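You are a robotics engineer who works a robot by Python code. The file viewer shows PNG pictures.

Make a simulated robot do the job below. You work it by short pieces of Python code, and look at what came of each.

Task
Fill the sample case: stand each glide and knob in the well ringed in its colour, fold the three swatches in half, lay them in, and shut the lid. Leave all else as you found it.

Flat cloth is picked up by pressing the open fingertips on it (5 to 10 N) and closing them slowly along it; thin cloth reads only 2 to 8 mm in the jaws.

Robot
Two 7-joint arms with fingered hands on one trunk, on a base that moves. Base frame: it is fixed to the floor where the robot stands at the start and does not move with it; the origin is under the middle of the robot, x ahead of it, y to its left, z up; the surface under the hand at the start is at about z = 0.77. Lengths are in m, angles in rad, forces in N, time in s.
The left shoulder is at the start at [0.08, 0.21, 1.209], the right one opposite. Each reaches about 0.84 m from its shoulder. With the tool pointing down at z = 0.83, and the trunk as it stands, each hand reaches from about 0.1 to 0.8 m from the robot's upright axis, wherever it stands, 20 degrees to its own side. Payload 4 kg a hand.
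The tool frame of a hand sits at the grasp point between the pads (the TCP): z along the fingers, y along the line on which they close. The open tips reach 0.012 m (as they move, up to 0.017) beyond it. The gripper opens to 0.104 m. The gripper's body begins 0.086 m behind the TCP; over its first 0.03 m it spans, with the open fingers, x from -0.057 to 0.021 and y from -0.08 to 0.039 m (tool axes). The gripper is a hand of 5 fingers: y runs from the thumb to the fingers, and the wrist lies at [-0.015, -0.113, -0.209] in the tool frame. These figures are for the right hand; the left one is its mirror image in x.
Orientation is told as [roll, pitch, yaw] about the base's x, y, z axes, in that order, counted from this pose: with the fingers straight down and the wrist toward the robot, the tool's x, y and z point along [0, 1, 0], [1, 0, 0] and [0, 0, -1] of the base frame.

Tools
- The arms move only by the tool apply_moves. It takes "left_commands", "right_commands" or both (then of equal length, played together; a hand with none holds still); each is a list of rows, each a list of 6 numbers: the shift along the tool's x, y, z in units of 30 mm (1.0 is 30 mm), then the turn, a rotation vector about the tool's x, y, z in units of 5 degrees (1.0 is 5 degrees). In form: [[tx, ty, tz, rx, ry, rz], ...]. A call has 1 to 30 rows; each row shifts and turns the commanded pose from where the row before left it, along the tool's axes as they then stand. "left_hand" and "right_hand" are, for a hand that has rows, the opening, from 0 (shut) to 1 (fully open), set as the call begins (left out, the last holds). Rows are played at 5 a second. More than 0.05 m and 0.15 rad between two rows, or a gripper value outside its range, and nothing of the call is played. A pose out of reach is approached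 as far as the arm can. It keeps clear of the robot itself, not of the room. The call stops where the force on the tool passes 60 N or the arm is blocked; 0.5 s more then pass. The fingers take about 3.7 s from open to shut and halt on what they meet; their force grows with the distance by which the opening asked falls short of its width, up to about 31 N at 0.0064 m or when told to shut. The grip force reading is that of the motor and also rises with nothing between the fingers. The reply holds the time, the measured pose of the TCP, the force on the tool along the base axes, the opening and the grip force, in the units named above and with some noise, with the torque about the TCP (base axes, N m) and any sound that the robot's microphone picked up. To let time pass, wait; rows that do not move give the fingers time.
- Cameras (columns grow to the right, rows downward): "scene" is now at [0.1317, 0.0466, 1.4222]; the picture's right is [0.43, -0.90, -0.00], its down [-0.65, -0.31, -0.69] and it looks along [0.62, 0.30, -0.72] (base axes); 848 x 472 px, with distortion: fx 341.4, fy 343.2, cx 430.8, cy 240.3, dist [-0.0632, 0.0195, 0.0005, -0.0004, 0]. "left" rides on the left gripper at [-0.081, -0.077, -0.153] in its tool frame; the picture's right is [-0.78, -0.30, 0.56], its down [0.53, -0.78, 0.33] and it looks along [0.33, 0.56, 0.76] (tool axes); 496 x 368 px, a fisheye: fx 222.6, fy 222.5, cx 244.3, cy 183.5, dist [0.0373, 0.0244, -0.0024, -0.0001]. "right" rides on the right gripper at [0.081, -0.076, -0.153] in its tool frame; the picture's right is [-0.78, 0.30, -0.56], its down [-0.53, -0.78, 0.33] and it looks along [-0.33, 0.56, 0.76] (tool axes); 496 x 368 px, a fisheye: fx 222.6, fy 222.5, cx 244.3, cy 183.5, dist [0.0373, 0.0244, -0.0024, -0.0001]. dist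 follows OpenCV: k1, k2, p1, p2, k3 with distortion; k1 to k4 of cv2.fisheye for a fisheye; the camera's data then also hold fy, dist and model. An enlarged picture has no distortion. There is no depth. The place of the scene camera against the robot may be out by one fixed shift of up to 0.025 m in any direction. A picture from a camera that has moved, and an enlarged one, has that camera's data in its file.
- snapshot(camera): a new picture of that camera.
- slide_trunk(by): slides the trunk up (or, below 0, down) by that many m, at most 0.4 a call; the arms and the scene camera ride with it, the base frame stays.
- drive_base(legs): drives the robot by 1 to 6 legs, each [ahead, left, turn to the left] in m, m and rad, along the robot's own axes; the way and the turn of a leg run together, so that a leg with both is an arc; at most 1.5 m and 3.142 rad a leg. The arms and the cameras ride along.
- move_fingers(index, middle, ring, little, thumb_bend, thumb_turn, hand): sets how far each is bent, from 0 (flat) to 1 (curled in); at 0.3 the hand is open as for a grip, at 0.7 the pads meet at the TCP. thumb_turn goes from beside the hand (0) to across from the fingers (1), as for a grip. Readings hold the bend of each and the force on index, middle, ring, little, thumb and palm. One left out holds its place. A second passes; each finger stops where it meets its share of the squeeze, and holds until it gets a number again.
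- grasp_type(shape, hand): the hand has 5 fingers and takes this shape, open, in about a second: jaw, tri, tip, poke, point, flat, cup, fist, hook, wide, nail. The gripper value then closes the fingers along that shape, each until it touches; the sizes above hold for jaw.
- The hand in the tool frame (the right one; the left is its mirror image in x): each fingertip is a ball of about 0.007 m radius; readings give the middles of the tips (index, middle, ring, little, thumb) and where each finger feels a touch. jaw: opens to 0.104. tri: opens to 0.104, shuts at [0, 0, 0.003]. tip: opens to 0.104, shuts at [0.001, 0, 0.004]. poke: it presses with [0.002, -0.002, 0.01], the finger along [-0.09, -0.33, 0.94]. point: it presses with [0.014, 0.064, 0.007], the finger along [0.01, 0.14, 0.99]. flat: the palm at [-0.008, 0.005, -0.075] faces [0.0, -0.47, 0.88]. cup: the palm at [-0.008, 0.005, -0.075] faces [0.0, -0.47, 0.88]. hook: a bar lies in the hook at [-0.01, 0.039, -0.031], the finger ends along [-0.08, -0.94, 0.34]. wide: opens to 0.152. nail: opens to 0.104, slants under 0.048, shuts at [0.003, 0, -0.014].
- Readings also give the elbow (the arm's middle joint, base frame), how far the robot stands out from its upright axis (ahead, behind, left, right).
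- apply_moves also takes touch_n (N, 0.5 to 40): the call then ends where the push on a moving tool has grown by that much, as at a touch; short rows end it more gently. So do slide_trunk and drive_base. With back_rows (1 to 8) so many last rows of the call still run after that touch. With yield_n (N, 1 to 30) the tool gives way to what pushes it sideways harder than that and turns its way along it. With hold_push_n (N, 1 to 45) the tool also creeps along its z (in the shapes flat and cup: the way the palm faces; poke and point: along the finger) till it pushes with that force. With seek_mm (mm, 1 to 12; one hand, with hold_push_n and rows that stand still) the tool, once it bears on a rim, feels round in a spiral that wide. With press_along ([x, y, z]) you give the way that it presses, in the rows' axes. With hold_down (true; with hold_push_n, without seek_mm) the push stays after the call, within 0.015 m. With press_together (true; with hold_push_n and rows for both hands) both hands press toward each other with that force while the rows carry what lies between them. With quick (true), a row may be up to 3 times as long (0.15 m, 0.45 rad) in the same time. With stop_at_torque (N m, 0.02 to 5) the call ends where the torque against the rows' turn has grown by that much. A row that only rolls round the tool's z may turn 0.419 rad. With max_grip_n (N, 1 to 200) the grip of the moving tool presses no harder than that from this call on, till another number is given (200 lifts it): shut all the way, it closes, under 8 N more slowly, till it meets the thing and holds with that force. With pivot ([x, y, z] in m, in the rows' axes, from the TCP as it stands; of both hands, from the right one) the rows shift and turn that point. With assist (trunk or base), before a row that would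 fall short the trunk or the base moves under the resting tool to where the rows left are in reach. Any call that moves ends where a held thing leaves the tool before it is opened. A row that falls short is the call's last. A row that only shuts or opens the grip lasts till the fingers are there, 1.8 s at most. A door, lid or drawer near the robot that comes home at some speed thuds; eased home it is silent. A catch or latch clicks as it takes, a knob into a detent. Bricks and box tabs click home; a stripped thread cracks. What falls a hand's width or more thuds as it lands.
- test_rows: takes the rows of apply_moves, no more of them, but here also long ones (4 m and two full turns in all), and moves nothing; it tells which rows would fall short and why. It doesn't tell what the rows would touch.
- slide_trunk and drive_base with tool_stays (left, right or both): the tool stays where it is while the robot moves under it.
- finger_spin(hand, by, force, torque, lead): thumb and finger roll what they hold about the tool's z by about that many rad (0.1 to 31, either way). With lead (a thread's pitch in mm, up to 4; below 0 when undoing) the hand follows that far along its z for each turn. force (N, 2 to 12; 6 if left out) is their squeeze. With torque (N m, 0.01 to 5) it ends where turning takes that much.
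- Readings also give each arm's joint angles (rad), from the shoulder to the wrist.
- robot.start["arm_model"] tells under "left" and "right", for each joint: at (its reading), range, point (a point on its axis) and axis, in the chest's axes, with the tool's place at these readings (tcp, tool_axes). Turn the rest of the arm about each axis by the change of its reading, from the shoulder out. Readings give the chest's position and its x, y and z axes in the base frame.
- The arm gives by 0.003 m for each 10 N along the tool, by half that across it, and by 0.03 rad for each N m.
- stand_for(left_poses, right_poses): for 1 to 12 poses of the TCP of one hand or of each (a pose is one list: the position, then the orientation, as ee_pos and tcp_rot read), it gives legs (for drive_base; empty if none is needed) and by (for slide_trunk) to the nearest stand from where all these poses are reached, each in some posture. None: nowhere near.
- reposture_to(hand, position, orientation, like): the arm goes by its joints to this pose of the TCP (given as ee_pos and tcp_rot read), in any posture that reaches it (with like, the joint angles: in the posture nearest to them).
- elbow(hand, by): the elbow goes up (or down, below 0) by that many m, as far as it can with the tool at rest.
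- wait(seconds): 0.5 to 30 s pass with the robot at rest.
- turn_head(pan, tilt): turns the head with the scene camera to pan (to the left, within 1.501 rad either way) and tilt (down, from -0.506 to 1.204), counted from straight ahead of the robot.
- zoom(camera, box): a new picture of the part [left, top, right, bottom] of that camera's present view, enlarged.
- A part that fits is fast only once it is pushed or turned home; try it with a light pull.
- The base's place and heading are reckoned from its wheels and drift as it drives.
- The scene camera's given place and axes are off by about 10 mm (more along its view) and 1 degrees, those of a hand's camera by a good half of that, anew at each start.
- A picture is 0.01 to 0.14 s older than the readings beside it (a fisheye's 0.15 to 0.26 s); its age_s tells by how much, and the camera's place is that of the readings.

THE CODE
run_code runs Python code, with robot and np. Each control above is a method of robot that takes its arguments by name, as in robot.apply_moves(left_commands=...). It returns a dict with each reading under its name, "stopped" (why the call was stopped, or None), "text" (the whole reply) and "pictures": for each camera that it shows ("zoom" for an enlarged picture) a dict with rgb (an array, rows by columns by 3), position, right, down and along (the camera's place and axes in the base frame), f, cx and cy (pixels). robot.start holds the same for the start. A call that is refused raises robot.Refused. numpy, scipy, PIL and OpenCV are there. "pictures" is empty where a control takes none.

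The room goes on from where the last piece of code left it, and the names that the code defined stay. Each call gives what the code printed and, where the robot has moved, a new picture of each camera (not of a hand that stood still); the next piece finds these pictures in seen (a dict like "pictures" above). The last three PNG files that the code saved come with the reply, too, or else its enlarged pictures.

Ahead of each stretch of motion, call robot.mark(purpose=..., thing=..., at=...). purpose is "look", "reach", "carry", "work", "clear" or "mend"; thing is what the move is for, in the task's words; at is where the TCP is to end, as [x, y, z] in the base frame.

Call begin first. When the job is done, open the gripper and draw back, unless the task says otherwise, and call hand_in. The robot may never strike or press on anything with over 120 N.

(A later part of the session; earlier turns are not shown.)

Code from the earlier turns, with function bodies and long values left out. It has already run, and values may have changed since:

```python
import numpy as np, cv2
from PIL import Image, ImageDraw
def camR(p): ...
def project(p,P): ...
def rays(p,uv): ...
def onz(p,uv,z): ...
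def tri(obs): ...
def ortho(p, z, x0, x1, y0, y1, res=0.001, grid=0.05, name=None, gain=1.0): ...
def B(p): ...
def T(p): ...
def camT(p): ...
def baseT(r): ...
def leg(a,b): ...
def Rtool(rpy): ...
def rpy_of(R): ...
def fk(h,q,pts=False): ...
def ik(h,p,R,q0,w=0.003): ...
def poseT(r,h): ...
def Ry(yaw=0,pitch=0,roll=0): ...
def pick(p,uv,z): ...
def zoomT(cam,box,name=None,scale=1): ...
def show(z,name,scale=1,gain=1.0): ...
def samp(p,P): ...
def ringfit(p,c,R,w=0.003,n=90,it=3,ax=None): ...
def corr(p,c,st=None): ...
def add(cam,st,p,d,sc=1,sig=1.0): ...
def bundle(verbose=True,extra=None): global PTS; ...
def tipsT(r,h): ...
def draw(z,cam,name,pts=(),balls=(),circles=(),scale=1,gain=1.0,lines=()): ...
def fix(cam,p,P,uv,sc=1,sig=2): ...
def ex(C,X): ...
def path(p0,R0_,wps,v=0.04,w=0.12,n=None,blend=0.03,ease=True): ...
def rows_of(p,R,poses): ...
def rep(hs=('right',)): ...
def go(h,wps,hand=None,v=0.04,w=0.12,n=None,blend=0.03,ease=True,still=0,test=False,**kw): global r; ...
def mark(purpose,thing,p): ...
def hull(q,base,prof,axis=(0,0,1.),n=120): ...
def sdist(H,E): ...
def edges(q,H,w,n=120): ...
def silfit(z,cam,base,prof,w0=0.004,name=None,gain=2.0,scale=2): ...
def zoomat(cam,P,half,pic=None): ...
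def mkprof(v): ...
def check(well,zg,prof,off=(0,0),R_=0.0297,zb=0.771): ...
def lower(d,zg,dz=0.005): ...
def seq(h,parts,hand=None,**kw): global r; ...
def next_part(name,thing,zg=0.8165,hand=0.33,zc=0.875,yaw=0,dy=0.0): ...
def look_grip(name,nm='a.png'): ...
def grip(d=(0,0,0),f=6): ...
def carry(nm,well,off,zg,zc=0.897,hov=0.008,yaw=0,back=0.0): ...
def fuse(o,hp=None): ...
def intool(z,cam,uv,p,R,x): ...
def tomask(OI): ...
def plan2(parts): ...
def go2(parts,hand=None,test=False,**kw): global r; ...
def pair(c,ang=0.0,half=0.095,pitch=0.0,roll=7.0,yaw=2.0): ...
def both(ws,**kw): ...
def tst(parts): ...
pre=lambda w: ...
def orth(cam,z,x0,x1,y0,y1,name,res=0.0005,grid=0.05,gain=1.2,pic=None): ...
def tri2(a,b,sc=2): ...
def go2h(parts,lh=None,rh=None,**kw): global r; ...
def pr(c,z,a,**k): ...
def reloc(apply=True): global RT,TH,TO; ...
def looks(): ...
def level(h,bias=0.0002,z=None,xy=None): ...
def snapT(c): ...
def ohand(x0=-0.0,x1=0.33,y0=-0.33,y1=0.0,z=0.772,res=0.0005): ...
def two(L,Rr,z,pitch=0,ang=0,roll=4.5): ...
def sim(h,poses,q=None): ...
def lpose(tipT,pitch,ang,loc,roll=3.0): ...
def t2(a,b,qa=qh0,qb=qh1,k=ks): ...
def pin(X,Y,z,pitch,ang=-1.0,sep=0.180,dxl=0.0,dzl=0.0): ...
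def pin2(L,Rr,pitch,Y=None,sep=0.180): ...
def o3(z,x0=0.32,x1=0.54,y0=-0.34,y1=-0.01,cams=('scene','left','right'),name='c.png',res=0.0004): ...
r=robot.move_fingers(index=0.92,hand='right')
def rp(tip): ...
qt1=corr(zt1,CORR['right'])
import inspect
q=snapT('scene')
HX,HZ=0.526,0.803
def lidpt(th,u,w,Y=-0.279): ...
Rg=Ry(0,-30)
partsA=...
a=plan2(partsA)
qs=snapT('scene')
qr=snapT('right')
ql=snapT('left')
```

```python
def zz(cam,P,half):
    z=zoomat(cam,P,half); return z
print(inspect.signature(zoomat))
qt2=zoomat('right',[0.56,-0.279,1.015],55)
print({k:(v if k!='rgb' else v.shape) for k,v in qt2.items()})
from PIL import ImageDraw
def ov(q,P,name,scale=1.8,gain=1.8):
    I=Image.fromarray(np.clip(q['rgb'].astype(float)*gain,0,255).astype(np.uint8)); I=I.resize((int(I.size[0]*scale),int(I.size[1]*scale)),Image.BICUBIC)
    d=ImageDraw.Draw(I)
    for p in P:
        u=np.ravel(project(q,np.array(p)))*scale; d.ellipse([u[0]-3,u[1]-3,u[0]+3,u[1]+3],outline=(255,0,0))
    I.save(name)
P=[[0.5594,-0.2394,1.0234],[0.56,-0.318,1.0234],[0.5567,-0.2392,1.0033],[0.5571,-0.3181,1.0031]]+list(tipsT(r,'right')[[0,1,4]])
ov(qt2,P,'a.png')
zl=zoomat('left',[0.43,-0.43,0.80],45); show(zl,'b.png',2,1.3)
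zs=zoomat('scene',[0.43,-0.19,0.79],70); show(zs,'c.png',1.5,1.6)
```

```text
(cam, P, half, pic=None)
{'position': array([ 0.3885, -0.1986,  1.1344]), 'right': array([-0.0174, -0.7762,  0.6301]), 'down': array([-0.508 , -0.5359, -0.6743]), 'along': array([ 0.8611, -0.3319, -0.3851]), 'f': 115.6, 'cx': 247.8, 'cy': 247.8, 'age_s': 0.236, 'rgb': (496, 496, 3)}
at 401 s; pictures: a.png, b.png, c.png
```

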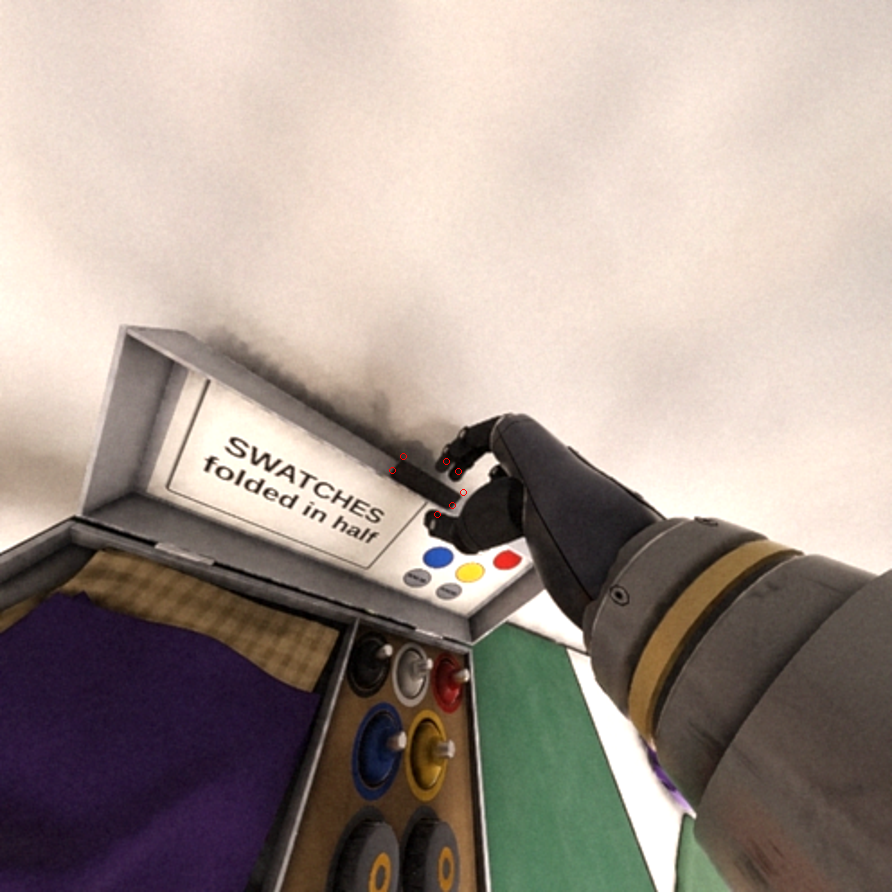

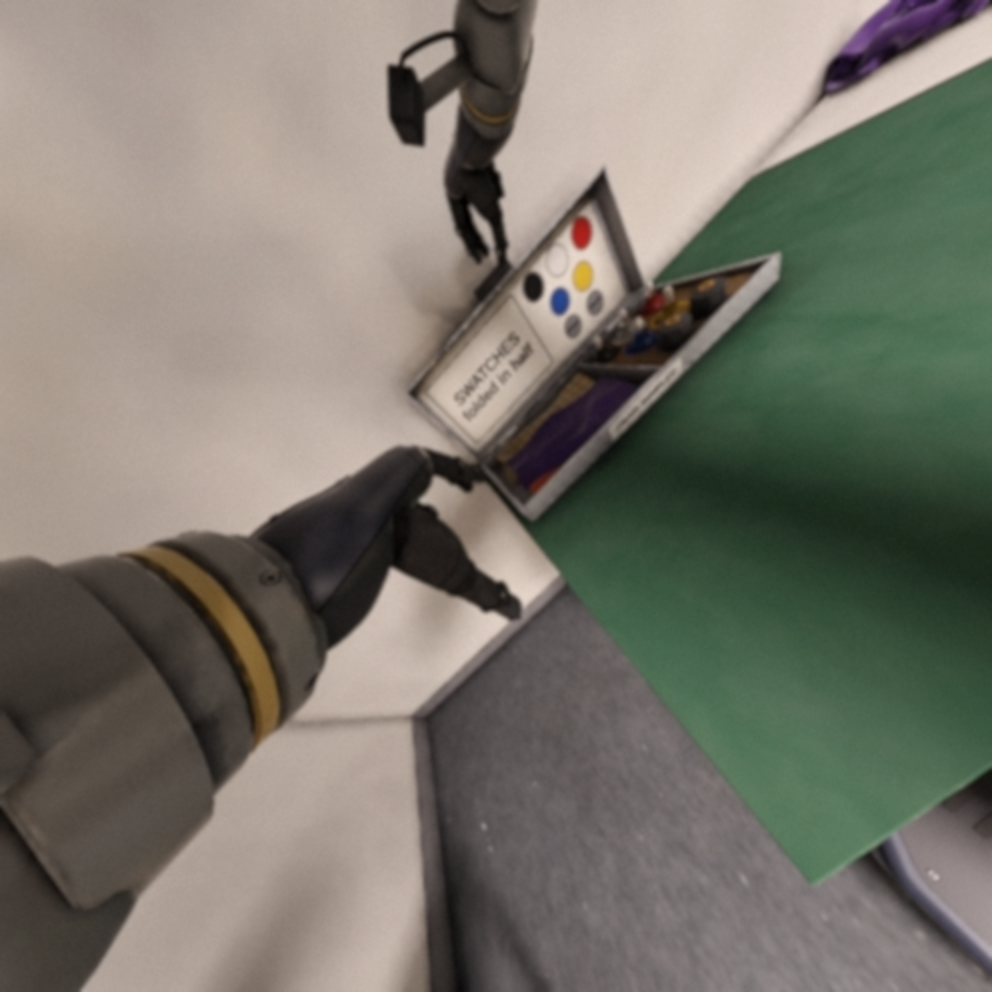

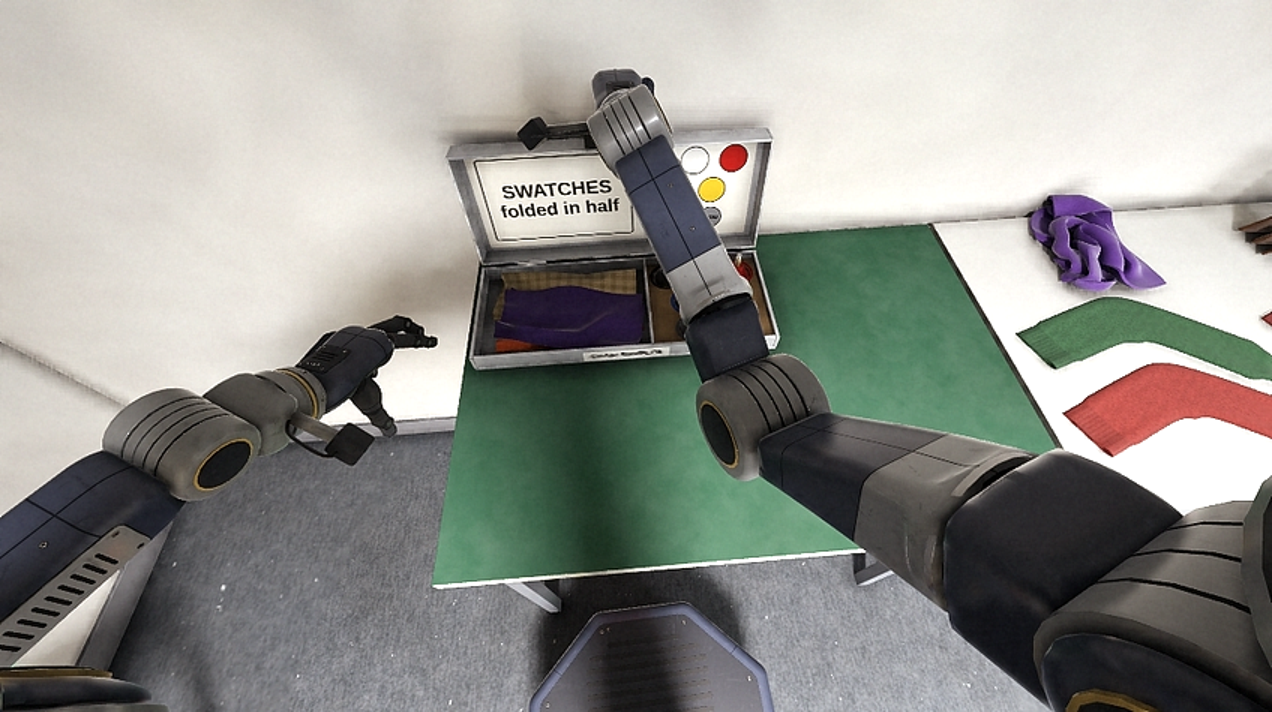

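```python
qt2=zoomat('right',[0.56,-0.279,1.015],0.06); print(qt2['f'],qt2['rgb'].shape)
ov(qt2,P,'a.png')
ql2=zoomat('left',[0.55,-0.279,1.02],0.07); ov(ql2,P,'b.png',1.8,1.3)
zl=zoomat('right',[0.44,-0.43,0.80],0.11); show(zl,'c.png',2,2.0)
```

```text
842.6 (496, 496, 3)
at 401 s; pictures: a.png, b.png, c.png
```

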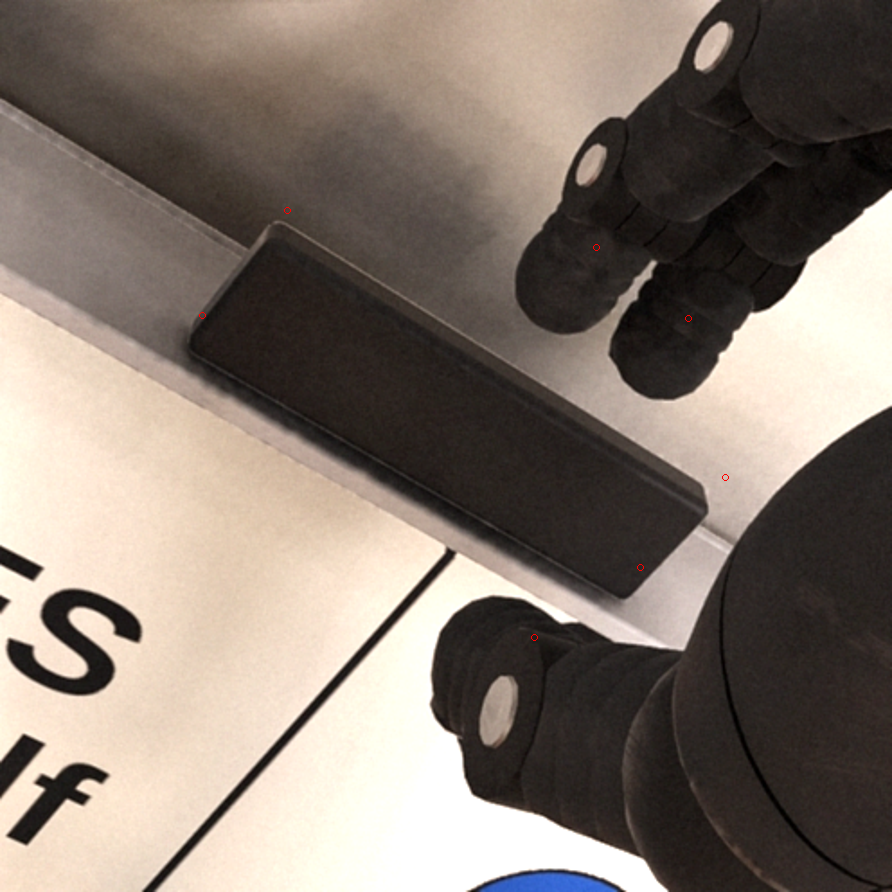

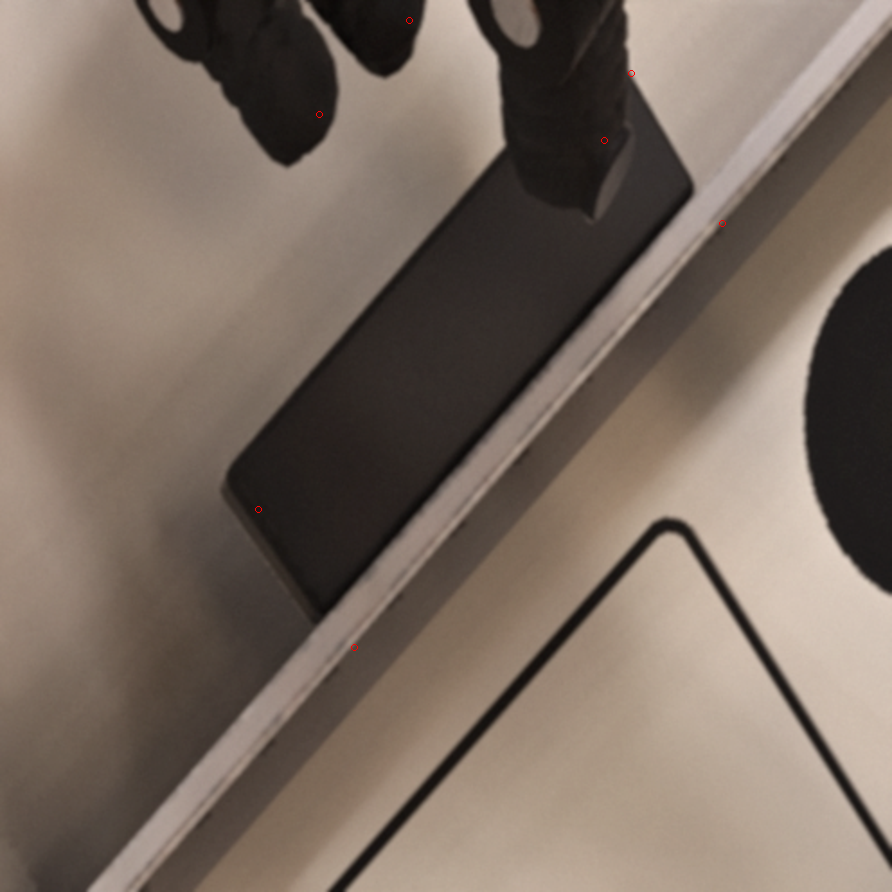

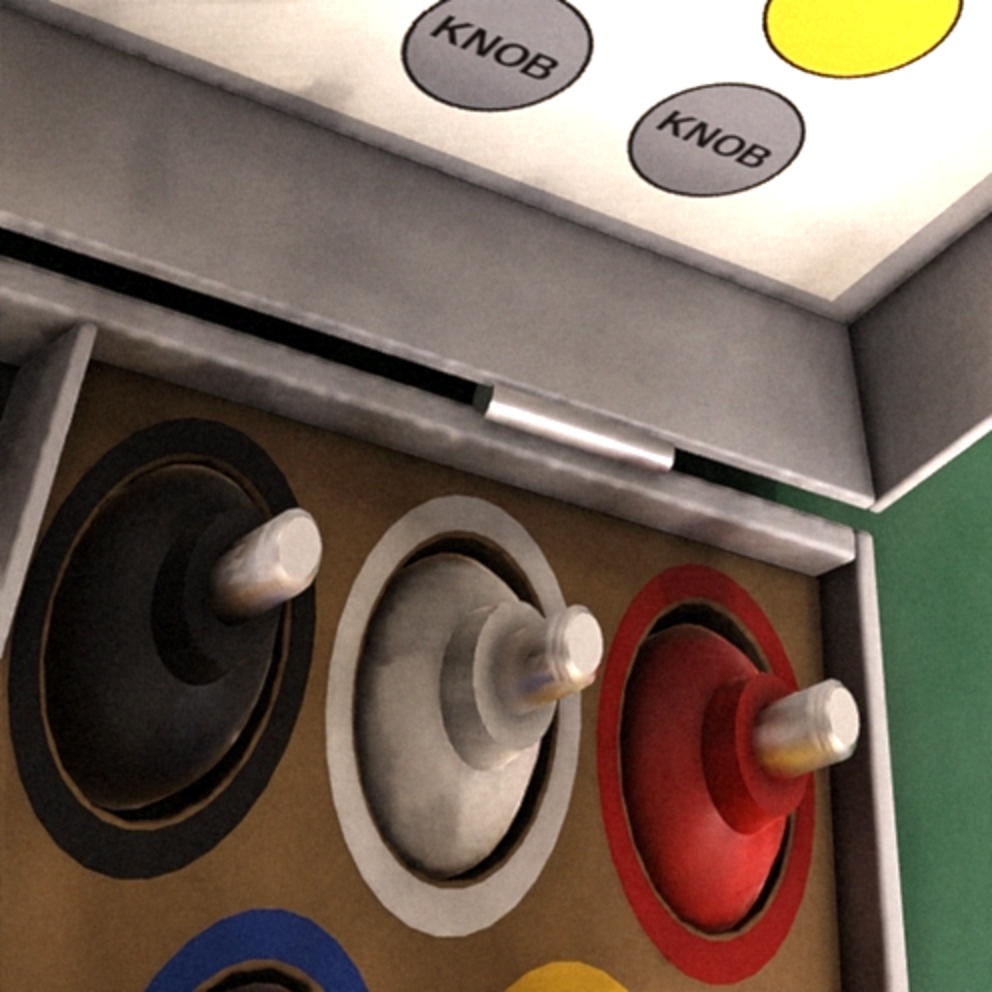

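```python
tp=tipsT(r,'right')[[0,1,4]]
oR=np.array([(570,280),(667,345),(495,660)])/1.8; oL=np.array([(292,108),(382,22),(565,150)])/1.8
dR=np.mean([np.ravel(project(qt2,p))-o for p,o in zip(tp[:2],oR[:2])],0); dL=np.mean([np.ravel(project(ql2,p))-o for p,o in zip(tp,oL)],0)
print(dR,dL)
for k,(a,b) in {'tl':((272,235),(230,478)),'bl':((188,350),(322,622)),'br':((625,598),(693,188)),'tr':((704,512),(620,62))}.items():
    print(k,'raw',tri([(qt2,np.array(a)/1.8),(ql2,np.array(b)/1.8)]),'rel',tri([(qt2,np.array(a)/1.8+dR),(ql2,np.array(b)/1.8+dL)]))
for k,(a,b) in {'tl':((272,235),(301,84)),'bl':((188,350),(166,256)),'br':((625,598),(424,613)),'tr':((704,512),(564,493))}.items():
    print(k,'R-R',tri([(qt2,np.array(a)/1.8),(qt1,np.array(b)/1.8)]))
for i in range(3): print(tri([(qt2,oR[i]),(ql2,oL[i])]),tp[i])
```

```text
[ 13.2196 -16.1719] [17.4897 -0.7658]
tl raw (array([ 0.5458, -0.2348,  1.0289]), [0.0018948369050288513, 0.0018948369050289626]) rel (array([ 0.5561, -0.24  ,  1.0263]), [0.000926083210394287, 0.0009260832103943062])
bl raw (array([ 0.5433, -0.2346,  1.0093]), [0.0027510475014343007, 0.002751047501434312]) rel (array([ 0.5532, -0.2398,  1.006 ]), [8.567906390649462e-06, 8.567906390707817e-06])
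br raw (array([ 0.5398, -0.3073,  1.0107]), [0.0005092948990874808, 0.0005092948990872761]) rel (array([ 0.5534, -0.3177,  1.0063]), [0.0009174667833111546, 0.0009174667833111593])
tr raw (array([ 0.5448, -0.309 ,  1.0265]), [0.0003330748779463006, 0.00033307487794629996]) rel (array([ 0.5602, -0.3204,  1.0225]), [0.001036733096786853, 0.0010367330967868402])
tl R-R (array([ 0.5524, -0.238 ,  1.0234]), [0.00021522310351964477, 0.00021522310351955158])
bl R-R (array([ 0.5477, -0.2379,  1.0042]), [0.0006014559921803233, 0.0006014559921803532])
br R-R (array([ 0.5472, -0.3129,  1.0045]), [0.00032720524557539125, 0.0003272052455752411])
tr R-R (array([ 0.5484, -0.3117,  1.0239]), [0.000205306921122273, 0.00020530692112229908])
(array([ 0.5369, -0.2641,  1.0511]), [0.0017153426464103804, 0.0017153426464104067]) [ 0.5523 -0.2725  1.0481]
(array([ 0.5381, -0.2806,  1.0499]), [0.00150893545410956, 0.0015089354541096718]) [ 0.5513 -0.289   1.0473]
(array([ 0.4997, -0.2726,  1.028 ]), [0.0011287460467492988, 0.0011287460467493669]) [ 0.5089 -0.2815  1.0246]
at 401 s; pictures: none, as the robot has not moved
```

```python
mark('reach','lid',[0.551,-0.279,1.006])
seq('right',[dict(wps=[([0.5505,-0.279,1.036],Rg),([0.551,-0.279,1.006],Rg)],n=7,blend=0.012)],touch_n=7)
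print(r['stopped']); print(tipsT(r,'right'))
qt3=zoomat('right',[0.56,-0.279,1.015],0.07); show(qt3,'a.png',1.8,1.8)
ql3=zoomat('left',[0.55,-0.279,1.02],0.08); show(ql3,'b.png',1.8,1.3)
```

```text
t 403.1 stopped None []
right [ 0.552  -0.2792  1.0067] [  0.4 -30.3  -0.6] F [ 0.1 -1.7 -0.5] w 0.0328 g 0.2 [0.0, 0.1, 0.1, 0.0, 0.1, 0.0] q [-0.35  0.97  0.06  0.75 -0.57 -0.62  0.57]
["right joints allow a turn about the tool's z of: [0.873, -1.222]"]
None
[[ 0.5748 -0.271   1.0156]
 [ 0.5736 -0.2875  1.0147]
 [ 0.5178 -0.3045  1.0506]
 [ 0.5137 -0.3153  1.0554]
 [ 0.5316 -0.2795  0.9916]]
at 403 s; pictures: scene, right, a.png, b.png
```

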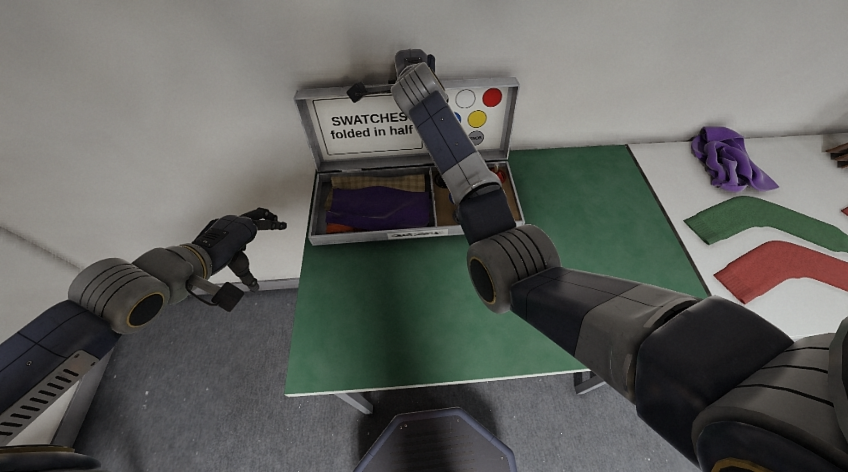

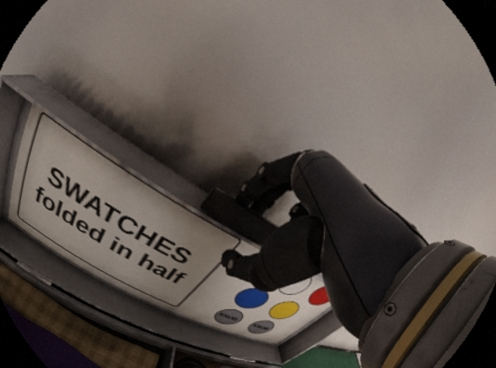

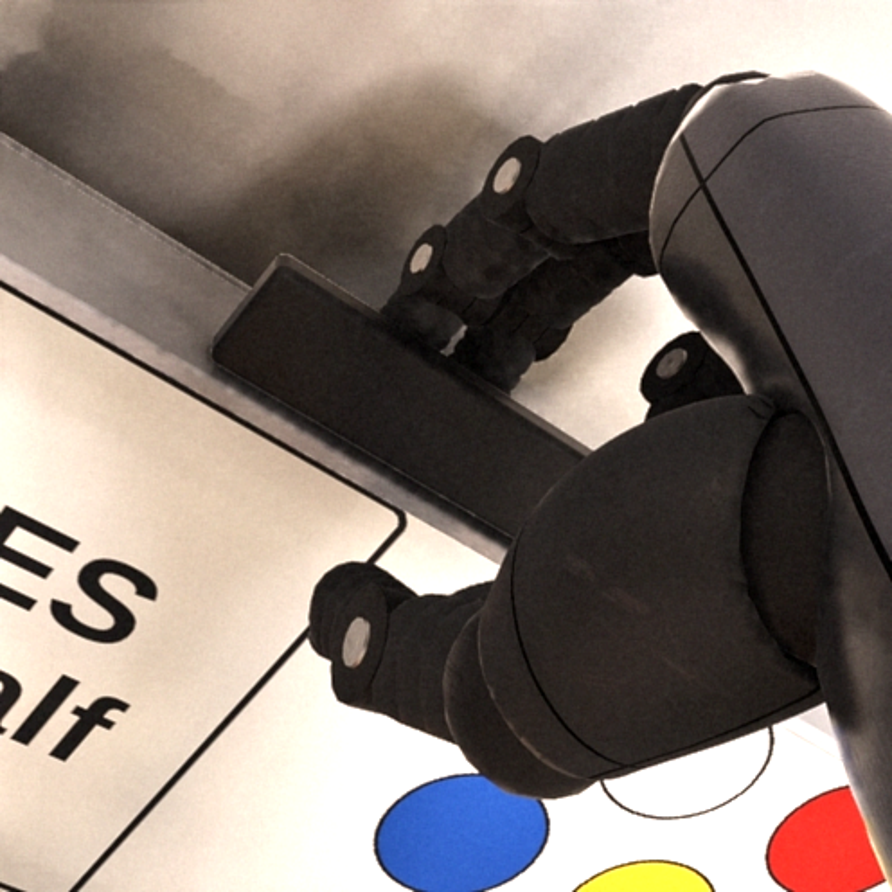

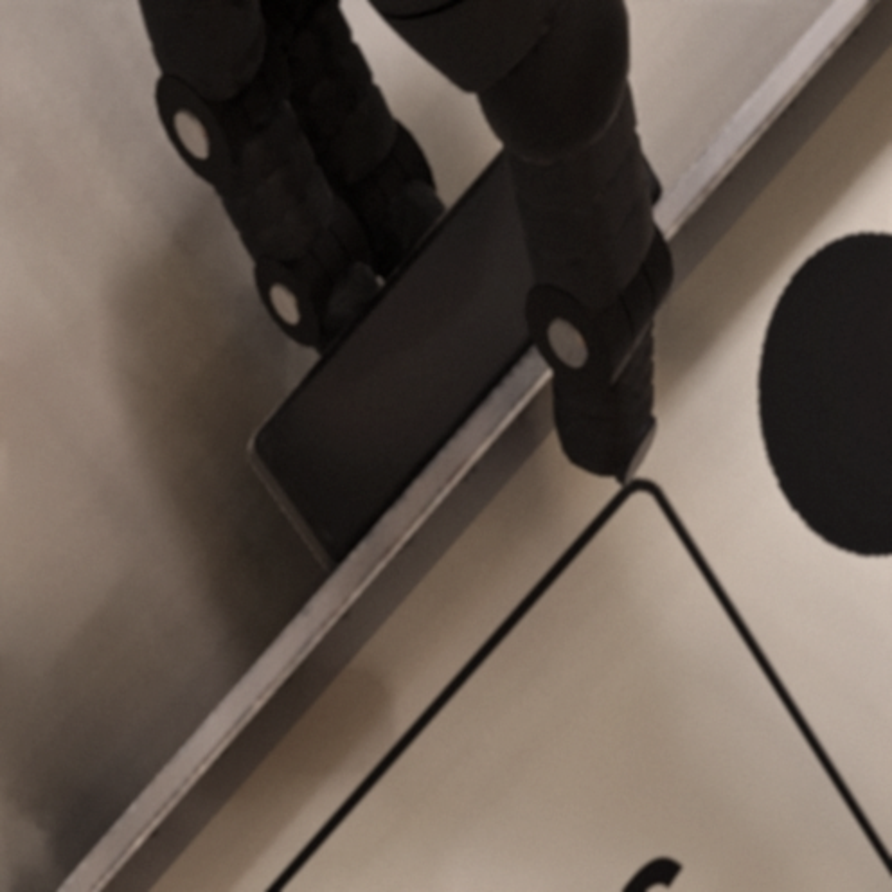

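```python
def tcp_from(tip,R,y,z): return tip-R@np.array([0,y,z])
ths=np.linspace(96.2,62,12)[1:]
wps=[(tcp_from(lidpt(t,0.2135,0.0195),Rg,0.0174,0.0035),Rg) for t in ths]
print(np.round([w[0] for w in wps],4))
mark('work','lid',wps[-1][0])
seq('right',[dict(wps=wps,n=13,blend=0.004)],hand=0.2)
print(r['stopped']); print(tipsT(r,'right')); print([l for l in r['text'].split('\n') if 'sound' in l or 'heard' in l or 'touch' in l])
qt3=zoomat('right',poseT(r,'right')[0],0.07); show(qt3,'a.png',1.8,1.8)
ql3=zoomat('left',poseT(r,'right')[0],0.08); show(ql3,'b.png',1.8,1.3)
```

```text
[[ 0.5402 -0.279   1.0095]
 [ 0.5286 -0.279   1.0108]
 [ 0.517  -0.279   1.0116]
 [ 0.5054 -0.279   1.0117]
 [ 0.4938 -0.279   1.0112]
 [ 0.4822 -0.279   1.01  ]
 [ 0.4707 -0.279   1.0082]
 [ 0.4593 -0.279   1.0058]
 [ 0.4481 -0.279   1.0028]
 [ 0.437  -0.279   0.9992]
 [ 0.4262 -0.279   0.995 ]]
t 405.2 stopped stopped in row 9 (right hand): the held thing left the tool; the commanded pose is now the measured one []
right [ 0.4505 -0.279   1.0034] [ -0.2 -30.    0.2] F [ 0.9  0.9 -0.4] w 0.0197 g 0.0 [0.9, 0.2, 0.0, 0.0, 0.0, 0.1] q [-0.43  0.64  0.05  1.3  -0.51 -0.86  0.49]
["right joints allow a turn about the tool's z of: [1.745, -2.443]", 'stopped in row 9 (right hand): the held thing left the tool; the commanded pose is now the measured one']
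stopped in row 9 (right hand): the held thing left the tool; the commanded pose is now the measured one
[[ 0.4687 -0.2703  1.009 ]
 [ 0.4686 -0.2885  1.0099]
 [ 0.4161 -0.3038  1.0497]
 [ 0.4115 -0.3165  1.0543]
 [ 0.4363 -0.2799  0.9911]]
['right_touch: [[0.0082, 0.0137, 0.003], -, -, -, -]']
at 405 s; pictures: scene, right, a.png, b.png
```

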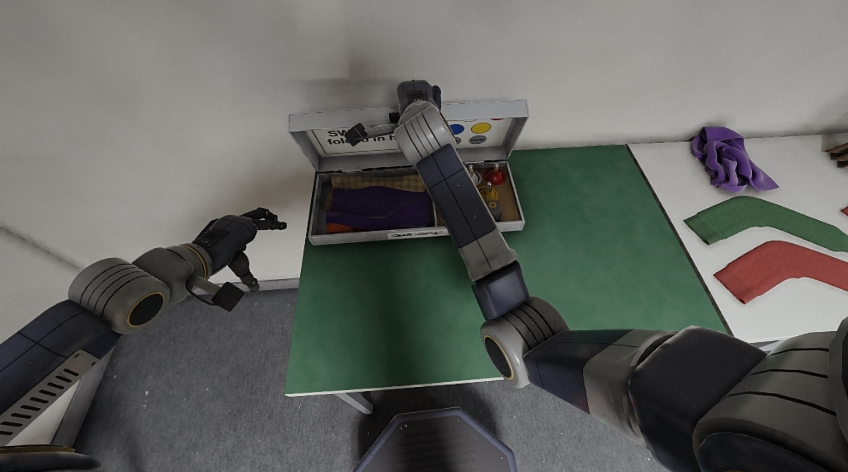

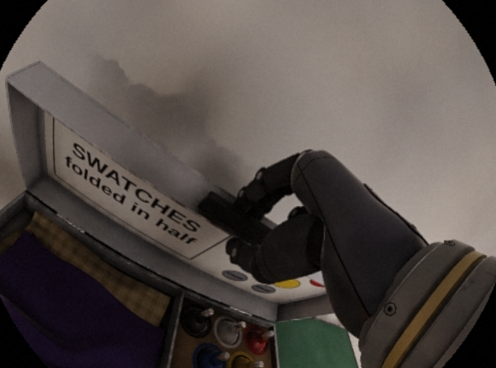

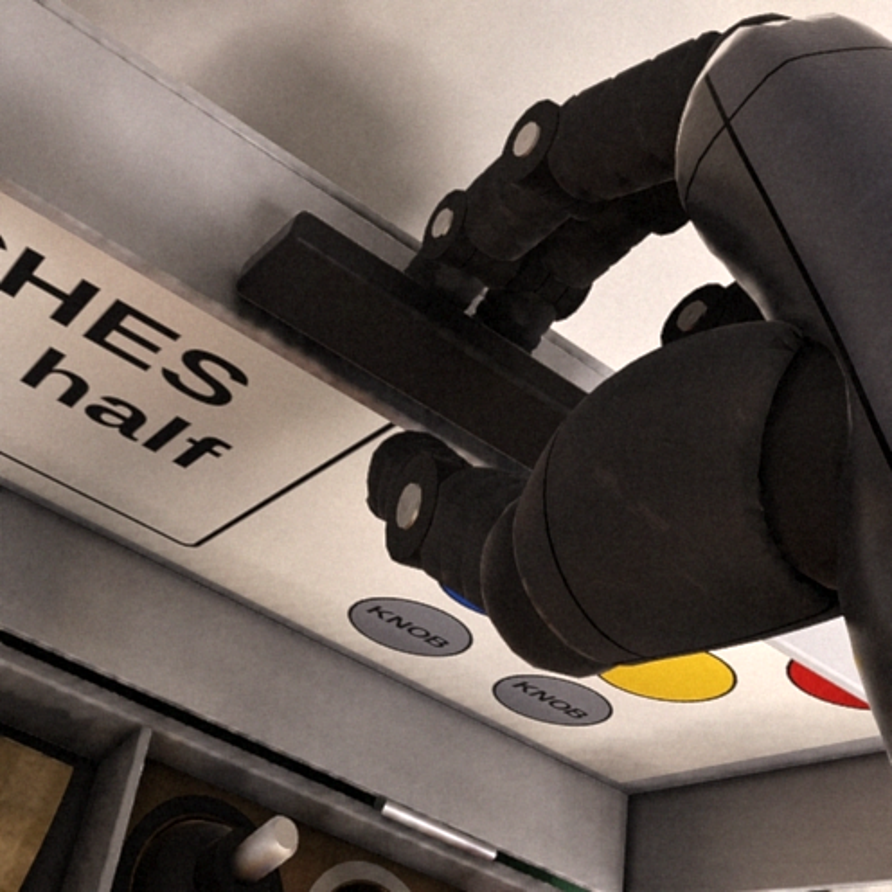

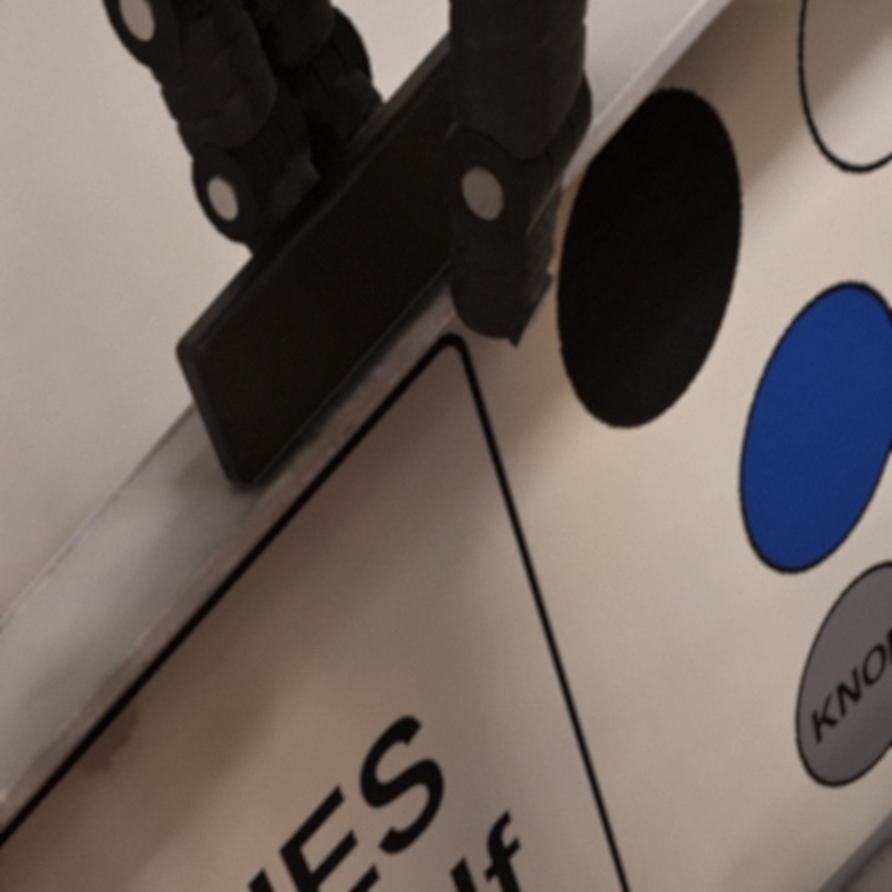

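```python
dR3=dR*qt3['f']/qt2['f']; dL3=dL*ql3['f']/ql2['f']
def uw(p,th):
    t=np.radians(th); dx,dz=p[0]-HX,p[2]-HZ
    return np.round([-dx*np.cos(t)+dz*np.sin(t),dx*np.sin(t)+dz*np.cos(t)],4)
for k,(a,b) in {'tl':((296,238),(196,352)),'bl':((238,295),(240,486))}.items():
    p,e=tri([(qt3,np.array(a)/1.8+dR3),(ql3,np.array(b)/1.8+dL3)]); print(k,p,e,uw(p,69.3))
for p in tipsT(r,'right')[[0,1,4]]: print(uw(p,69.3), np.ravel(project(qt3,p)-dR3)*1.8, np.ravel(project(ql3,p)-dL3)*1.8)
def pit(th): return float(np.interp(th,[0,12,25,40,55,70],[-57,-56,-53,-46,-36,-30]))
def arc(ths,u=0.2125,w=0.0195):
    return [(tcp_from(lidpt(t,u,w),Ry(0,pit(t)),0.015,0.0035),Ry(0,pit(t))) for t in ths]
wps=arc(np.linspace(68.5,0,20)[1:])
for w in wps[::3]: print(w[0].round(4), (w[0]+w[1]@np.array([-0.015,-0.113,-0.209])).round(3))
p,R=poseT(r,'right'); rows=rows_of(p,R,path(p,R,wps,n=22,blend=0.004))
t=robot.test_rows(right_commands=rows); print(t['text'][:900])
```

```text
tl [ 0.4436 -0.2335  1.0196] [0.0021869485270739186, 0.002186948527073784] [ 0.2318 -0.0005]
bl [ 0.4492 -0.2331  1.0019] [0.0031787712360797386, 0.0031787712360797625] [ 0.2131 -0.0015]
[0.2129 0.0192] [431.201  294.9292] [336.2366 285.8171]
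[0.2138 0.0194] [506.4297 339.4126] [409.655  191.9719]
[ 0.2076 -0.0174] [411.8249 499.2936] [538.7581 294.1191]
[ 0.4389 -0.279   0.9987] [ 0.232 -0.294  1.116]
[ 0.403  -0.279   0.9804] [ 0.188 -0.294  1.081]
[ 0.3714 -0.279   0.955 ] [ 0.145 -0.294  1.028]
[ 0.3447 -0.279   0.9243] [ 0.112 -0.294  0.974]
[ 0.324  -0.279   0.8894] [ 0.089 -0.294  0.922]
[ 0.3097 -0.279   0.8515] [ 0.073 -0.294  0.874]
[ 0.3024 -0.279   0.8118] [ 0.066 -0.294  0.831]
every row is in reach
right fingertips at the last pose, as now bent (base frame): [[0.67, -0.053, 0.825], [0.686, -0.061, 0.825], [0.67, -0.127, 0.837], [0.678, -0.138, 0.84], [0.669, -0.076, 0.795]]
at 405 s; pictures: scene
```

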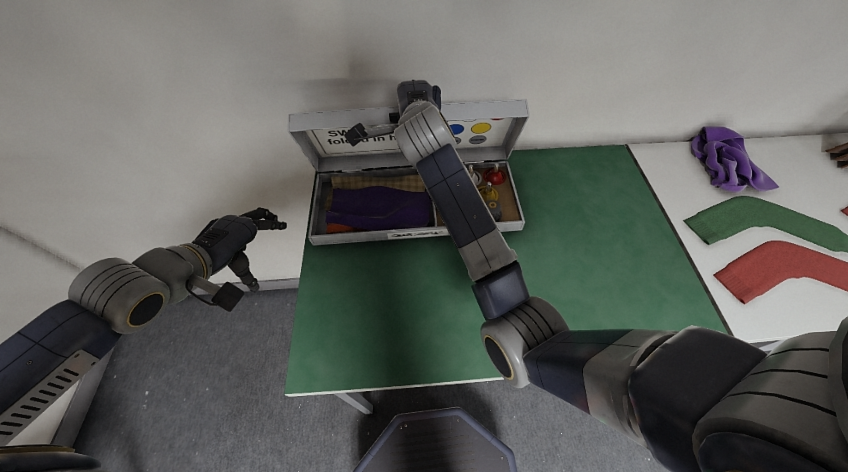

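```python
wps=arc(np.linspace(68.5,28,14)[1:],u=0.2135)
mark('work','lid',wps[-1][0])
seq('right',[dict(wps=wps,n=13,blend=0.004)],hand=0.135)
print(r['stopped']); print(tipsT(r,'right')); print([l for l in r['text'].split('\n') if 'sound' in l or 'heard' in l or 'touch' in l], r['right_elbow'])
qt3=zoomat('right',poseT(r,'right')[0],0.07); show(qt3,'a.png',1.8,1.8)
ql3=zoomat('left',poseT(r,'right')[0],0.08); show(ql3,'b.png',1.8,1.3)
```

```text
t 407.6 stopped stopped in row 9 (right hand): the held thing left the tool; the commanded pose is now the measured one []
right [ 0.3613 -0.2792  0.9457] [ -0.1 -46.1  -0. ] F [-3.8  0.5 -1.9] w 0.0153 g 0.1 [0.1, 0.0, 0.0, 0.0, 0.3, 0.0] q [-0.57  0.2   0.03  1.49 -1.19 -0.59  1.18]
["right joints allow a turn about the tool's z of: [2.967, -0.175]", 'stopped in row 9 (right hand): the held thing left the tool; the commanded pose is now the measured one']
stopped in row 9 (right hand): the held thing left the tool; the commanded pose is now the measured one
[[ 0.3743 -0.2698  0.953 ]
 [ 0.3742 -0.2875  0.9537]
 [ 0.3155 -0.3045  0.9794]
 [ 0.3123 -0.3167  0.9837]
 [ 0.3524 -0.2791  0.9333]]
[] [0.631, -0.526, 0.956]
at 408 s; pictures: scene, right, a.png, b.png
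```

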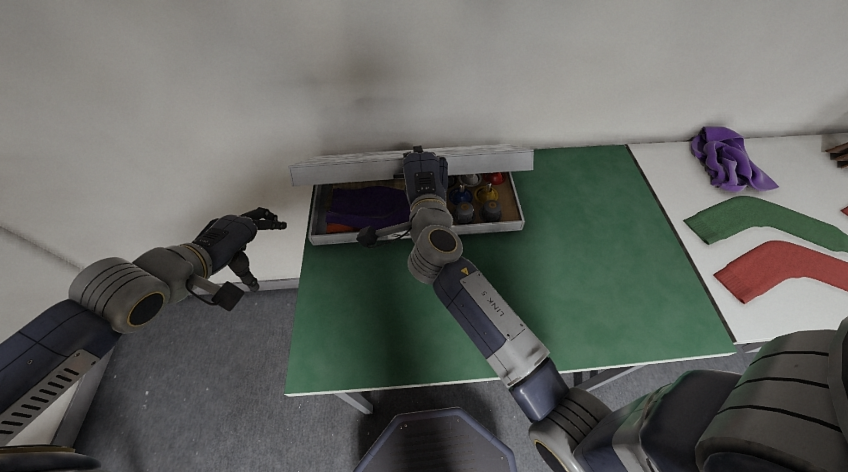

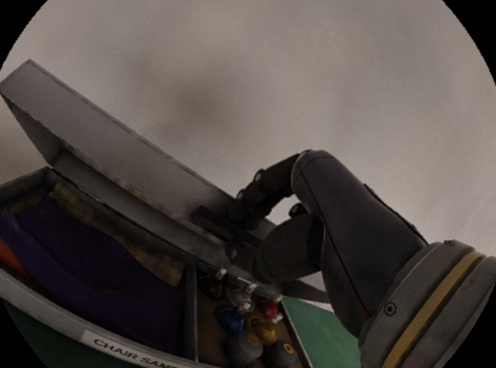

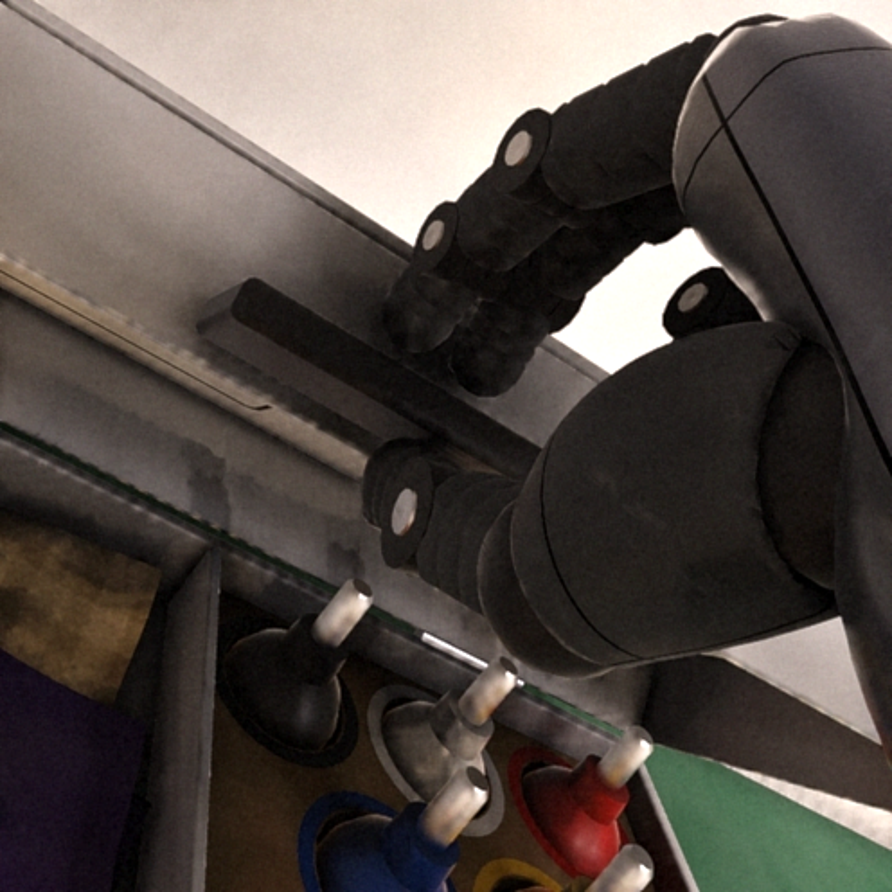

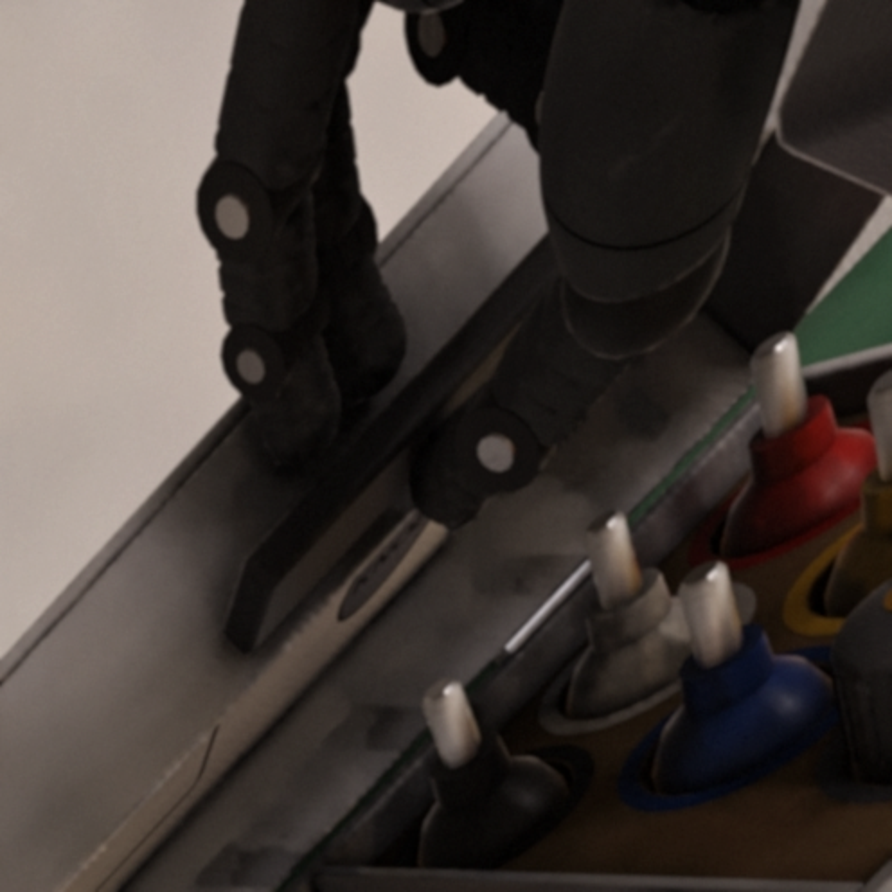

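```python
ths=np.linspace(39.3,0.3,14)[1:]
wps=[(tcp_from(lidpt(t,np.interp(t,[0,39],[0.2115,0.213]),0.0195),Ry(0,pit(t)),0.0145,0.0035),Ry(0,pit(t))) for t in ths]
p,R=poseT(r,'right')
# slow the last centimetres
fine=path(p,R,wps,n=200,blend=0.004,ease=False)
s=np.array([0.03,0.10,0.19,0.29,0.39,0.49,0.59,0.68,0.76,0.83,0.885,0.925,0.955,0.975,0.99,1.0])
poses=[fine[int(round(x*200))-1] for x in s]
rows=rows_of(p,R,poses)
t=robot.test_rows(right_commands=rows)['text']; print(t[:300])
if 'every row is in reach' in t:
    mark('work','lid',wps[-1][0])
    r=robot.apply_moves(right_commands=rows); rep(('right',))
    print(r['stopped']); print(tipsT(r,'right')); print(r['text'])
    qt3=zoomat('right',poseT(r,'right')[0],0.07); show(qt3,'a.png',1.8,1.8)
    ql3=zoomat('left',poseT(r,'right')[0],0.08); show(ql3,'b.png',1.8,1.3)
```

```text
every row is in reach
right fingertips at the last pose, as now bent (base frame): [[0.669, -0.054, 0.823], [0.685, -0.062, 0.823], [0.671, -0.125, 0.838], [0.68, -0.135, 0.841], [0.669, -0.073, 0.799]]
t 411.3 stopped None []
right [ 0.3032 -0.2789  0.8139] [ -0.1 -57.   -0. ] F [-3.4  0.5 -0.7] w 0.0128 g 0.1 [0.9, 1.9, 0.1, 0.0, 0.1, 0.0] q [-0.58  0.09 -0.09  1.   -2.15 -0.86  2.31]
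["right joints allow a turn about the tool's z of: [1.571, -0.524]"]
None
[[ 0.3146 -0.2695  0.8235]
 [ 0.3139 -0.2886  0.8238]
 [ 0.2521 -0.3035  0.8385]
 [ 0.2477 -0.3157  0.8401]
 [ 0.2982 -0.2794  0.8006]]
clock: 411.3
left_ee_pos: [0.3811, -0.0268, 0.9303]
left_tcp_rot: [0.0, -0.258, 0.759]
left_wrist_force: [0.3, 0.2, 0.4]
left_ft_torque: [-0.08, 0.33, 0.02]
left_width: 0.1022
left_grip_force: 0.1
left_shape: tri
left_bend: [0.3, 0.3, 0.95, 0.96, 0.3, 0.97]
left_finger forces: [0.0, 0.0, 0.0, 0.1, 0.0, 0.0]
left_fingertips: [[-0.0089, 0.0587, 0.0034], [0.0081, 0.059, 0.0043], [0.0245, -0.0071, -0.0545], [0.0365, -0.007, -0.0622], [0.0011, -0.0594, 0.002]]
left_joint angles: [1.616, 1.148, -1.965, 2.0, 0.773, -0.536, 0.309]
left_elbow: [-0.002, -0.285, 1.139]
right_ee_pos: [0.6717, -0.0691, 0.8139]
right_tcp_rot: [-0.002, -0.995, 1.103]
right_wrist_force: [-2.0, -2.8, -0.7]
right_ft_torque: [0.14, -0.33, -0.08]
right_width: 0.0128
right_grip_force: 0.1
right_shape: tri
right_bend: [0.64, 0.65, 0.95, 0.96, 0.66, 1.0]
right_finger forces: [0.9, 1.9, 0.1, 0.0, 0.1, 0.0]
right_fingertips: [[0.0094, 0.0143, 0.0043], [-0.0097, 0.0141, 0.0036], [-0.0247, -0.0072, -0.0562], [-0.0369, -0.0083, -0.0608], [-0.0005, -0.0139, 0.003]]
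right_touch: [[0.0054, 0.0161, 0.012], [-0.0073, 0.033, 0.0014], -, -, -]
right_joint angles: [-0.583, 0.087, -0.093, 1.004, -2.152, -0.859, 2.313]
right_elbow: [0.637, -0.558, 0.954]
right joints allow a turn about the tool's z of: [1.571, -0.524]
trunk travel left (down, up): [-0.63, 0.21]
robot x, y, heading: [0.4112, -0.544, 1.114]
stands out: [0.56, 0.27, 0.56, 0.3]
chest position: [0.4114, -0.5414, 1.2544]
chest axes: [[0.4409, 0.8975, -0.0011], [-0.8975, 0.4409, -0.0011], [-0.0005, 0.0015, 1.0]]
head pan, tilt: [-0.099, 0.998]
at 411 s; pictures: scene, right, a.png, b.png
```

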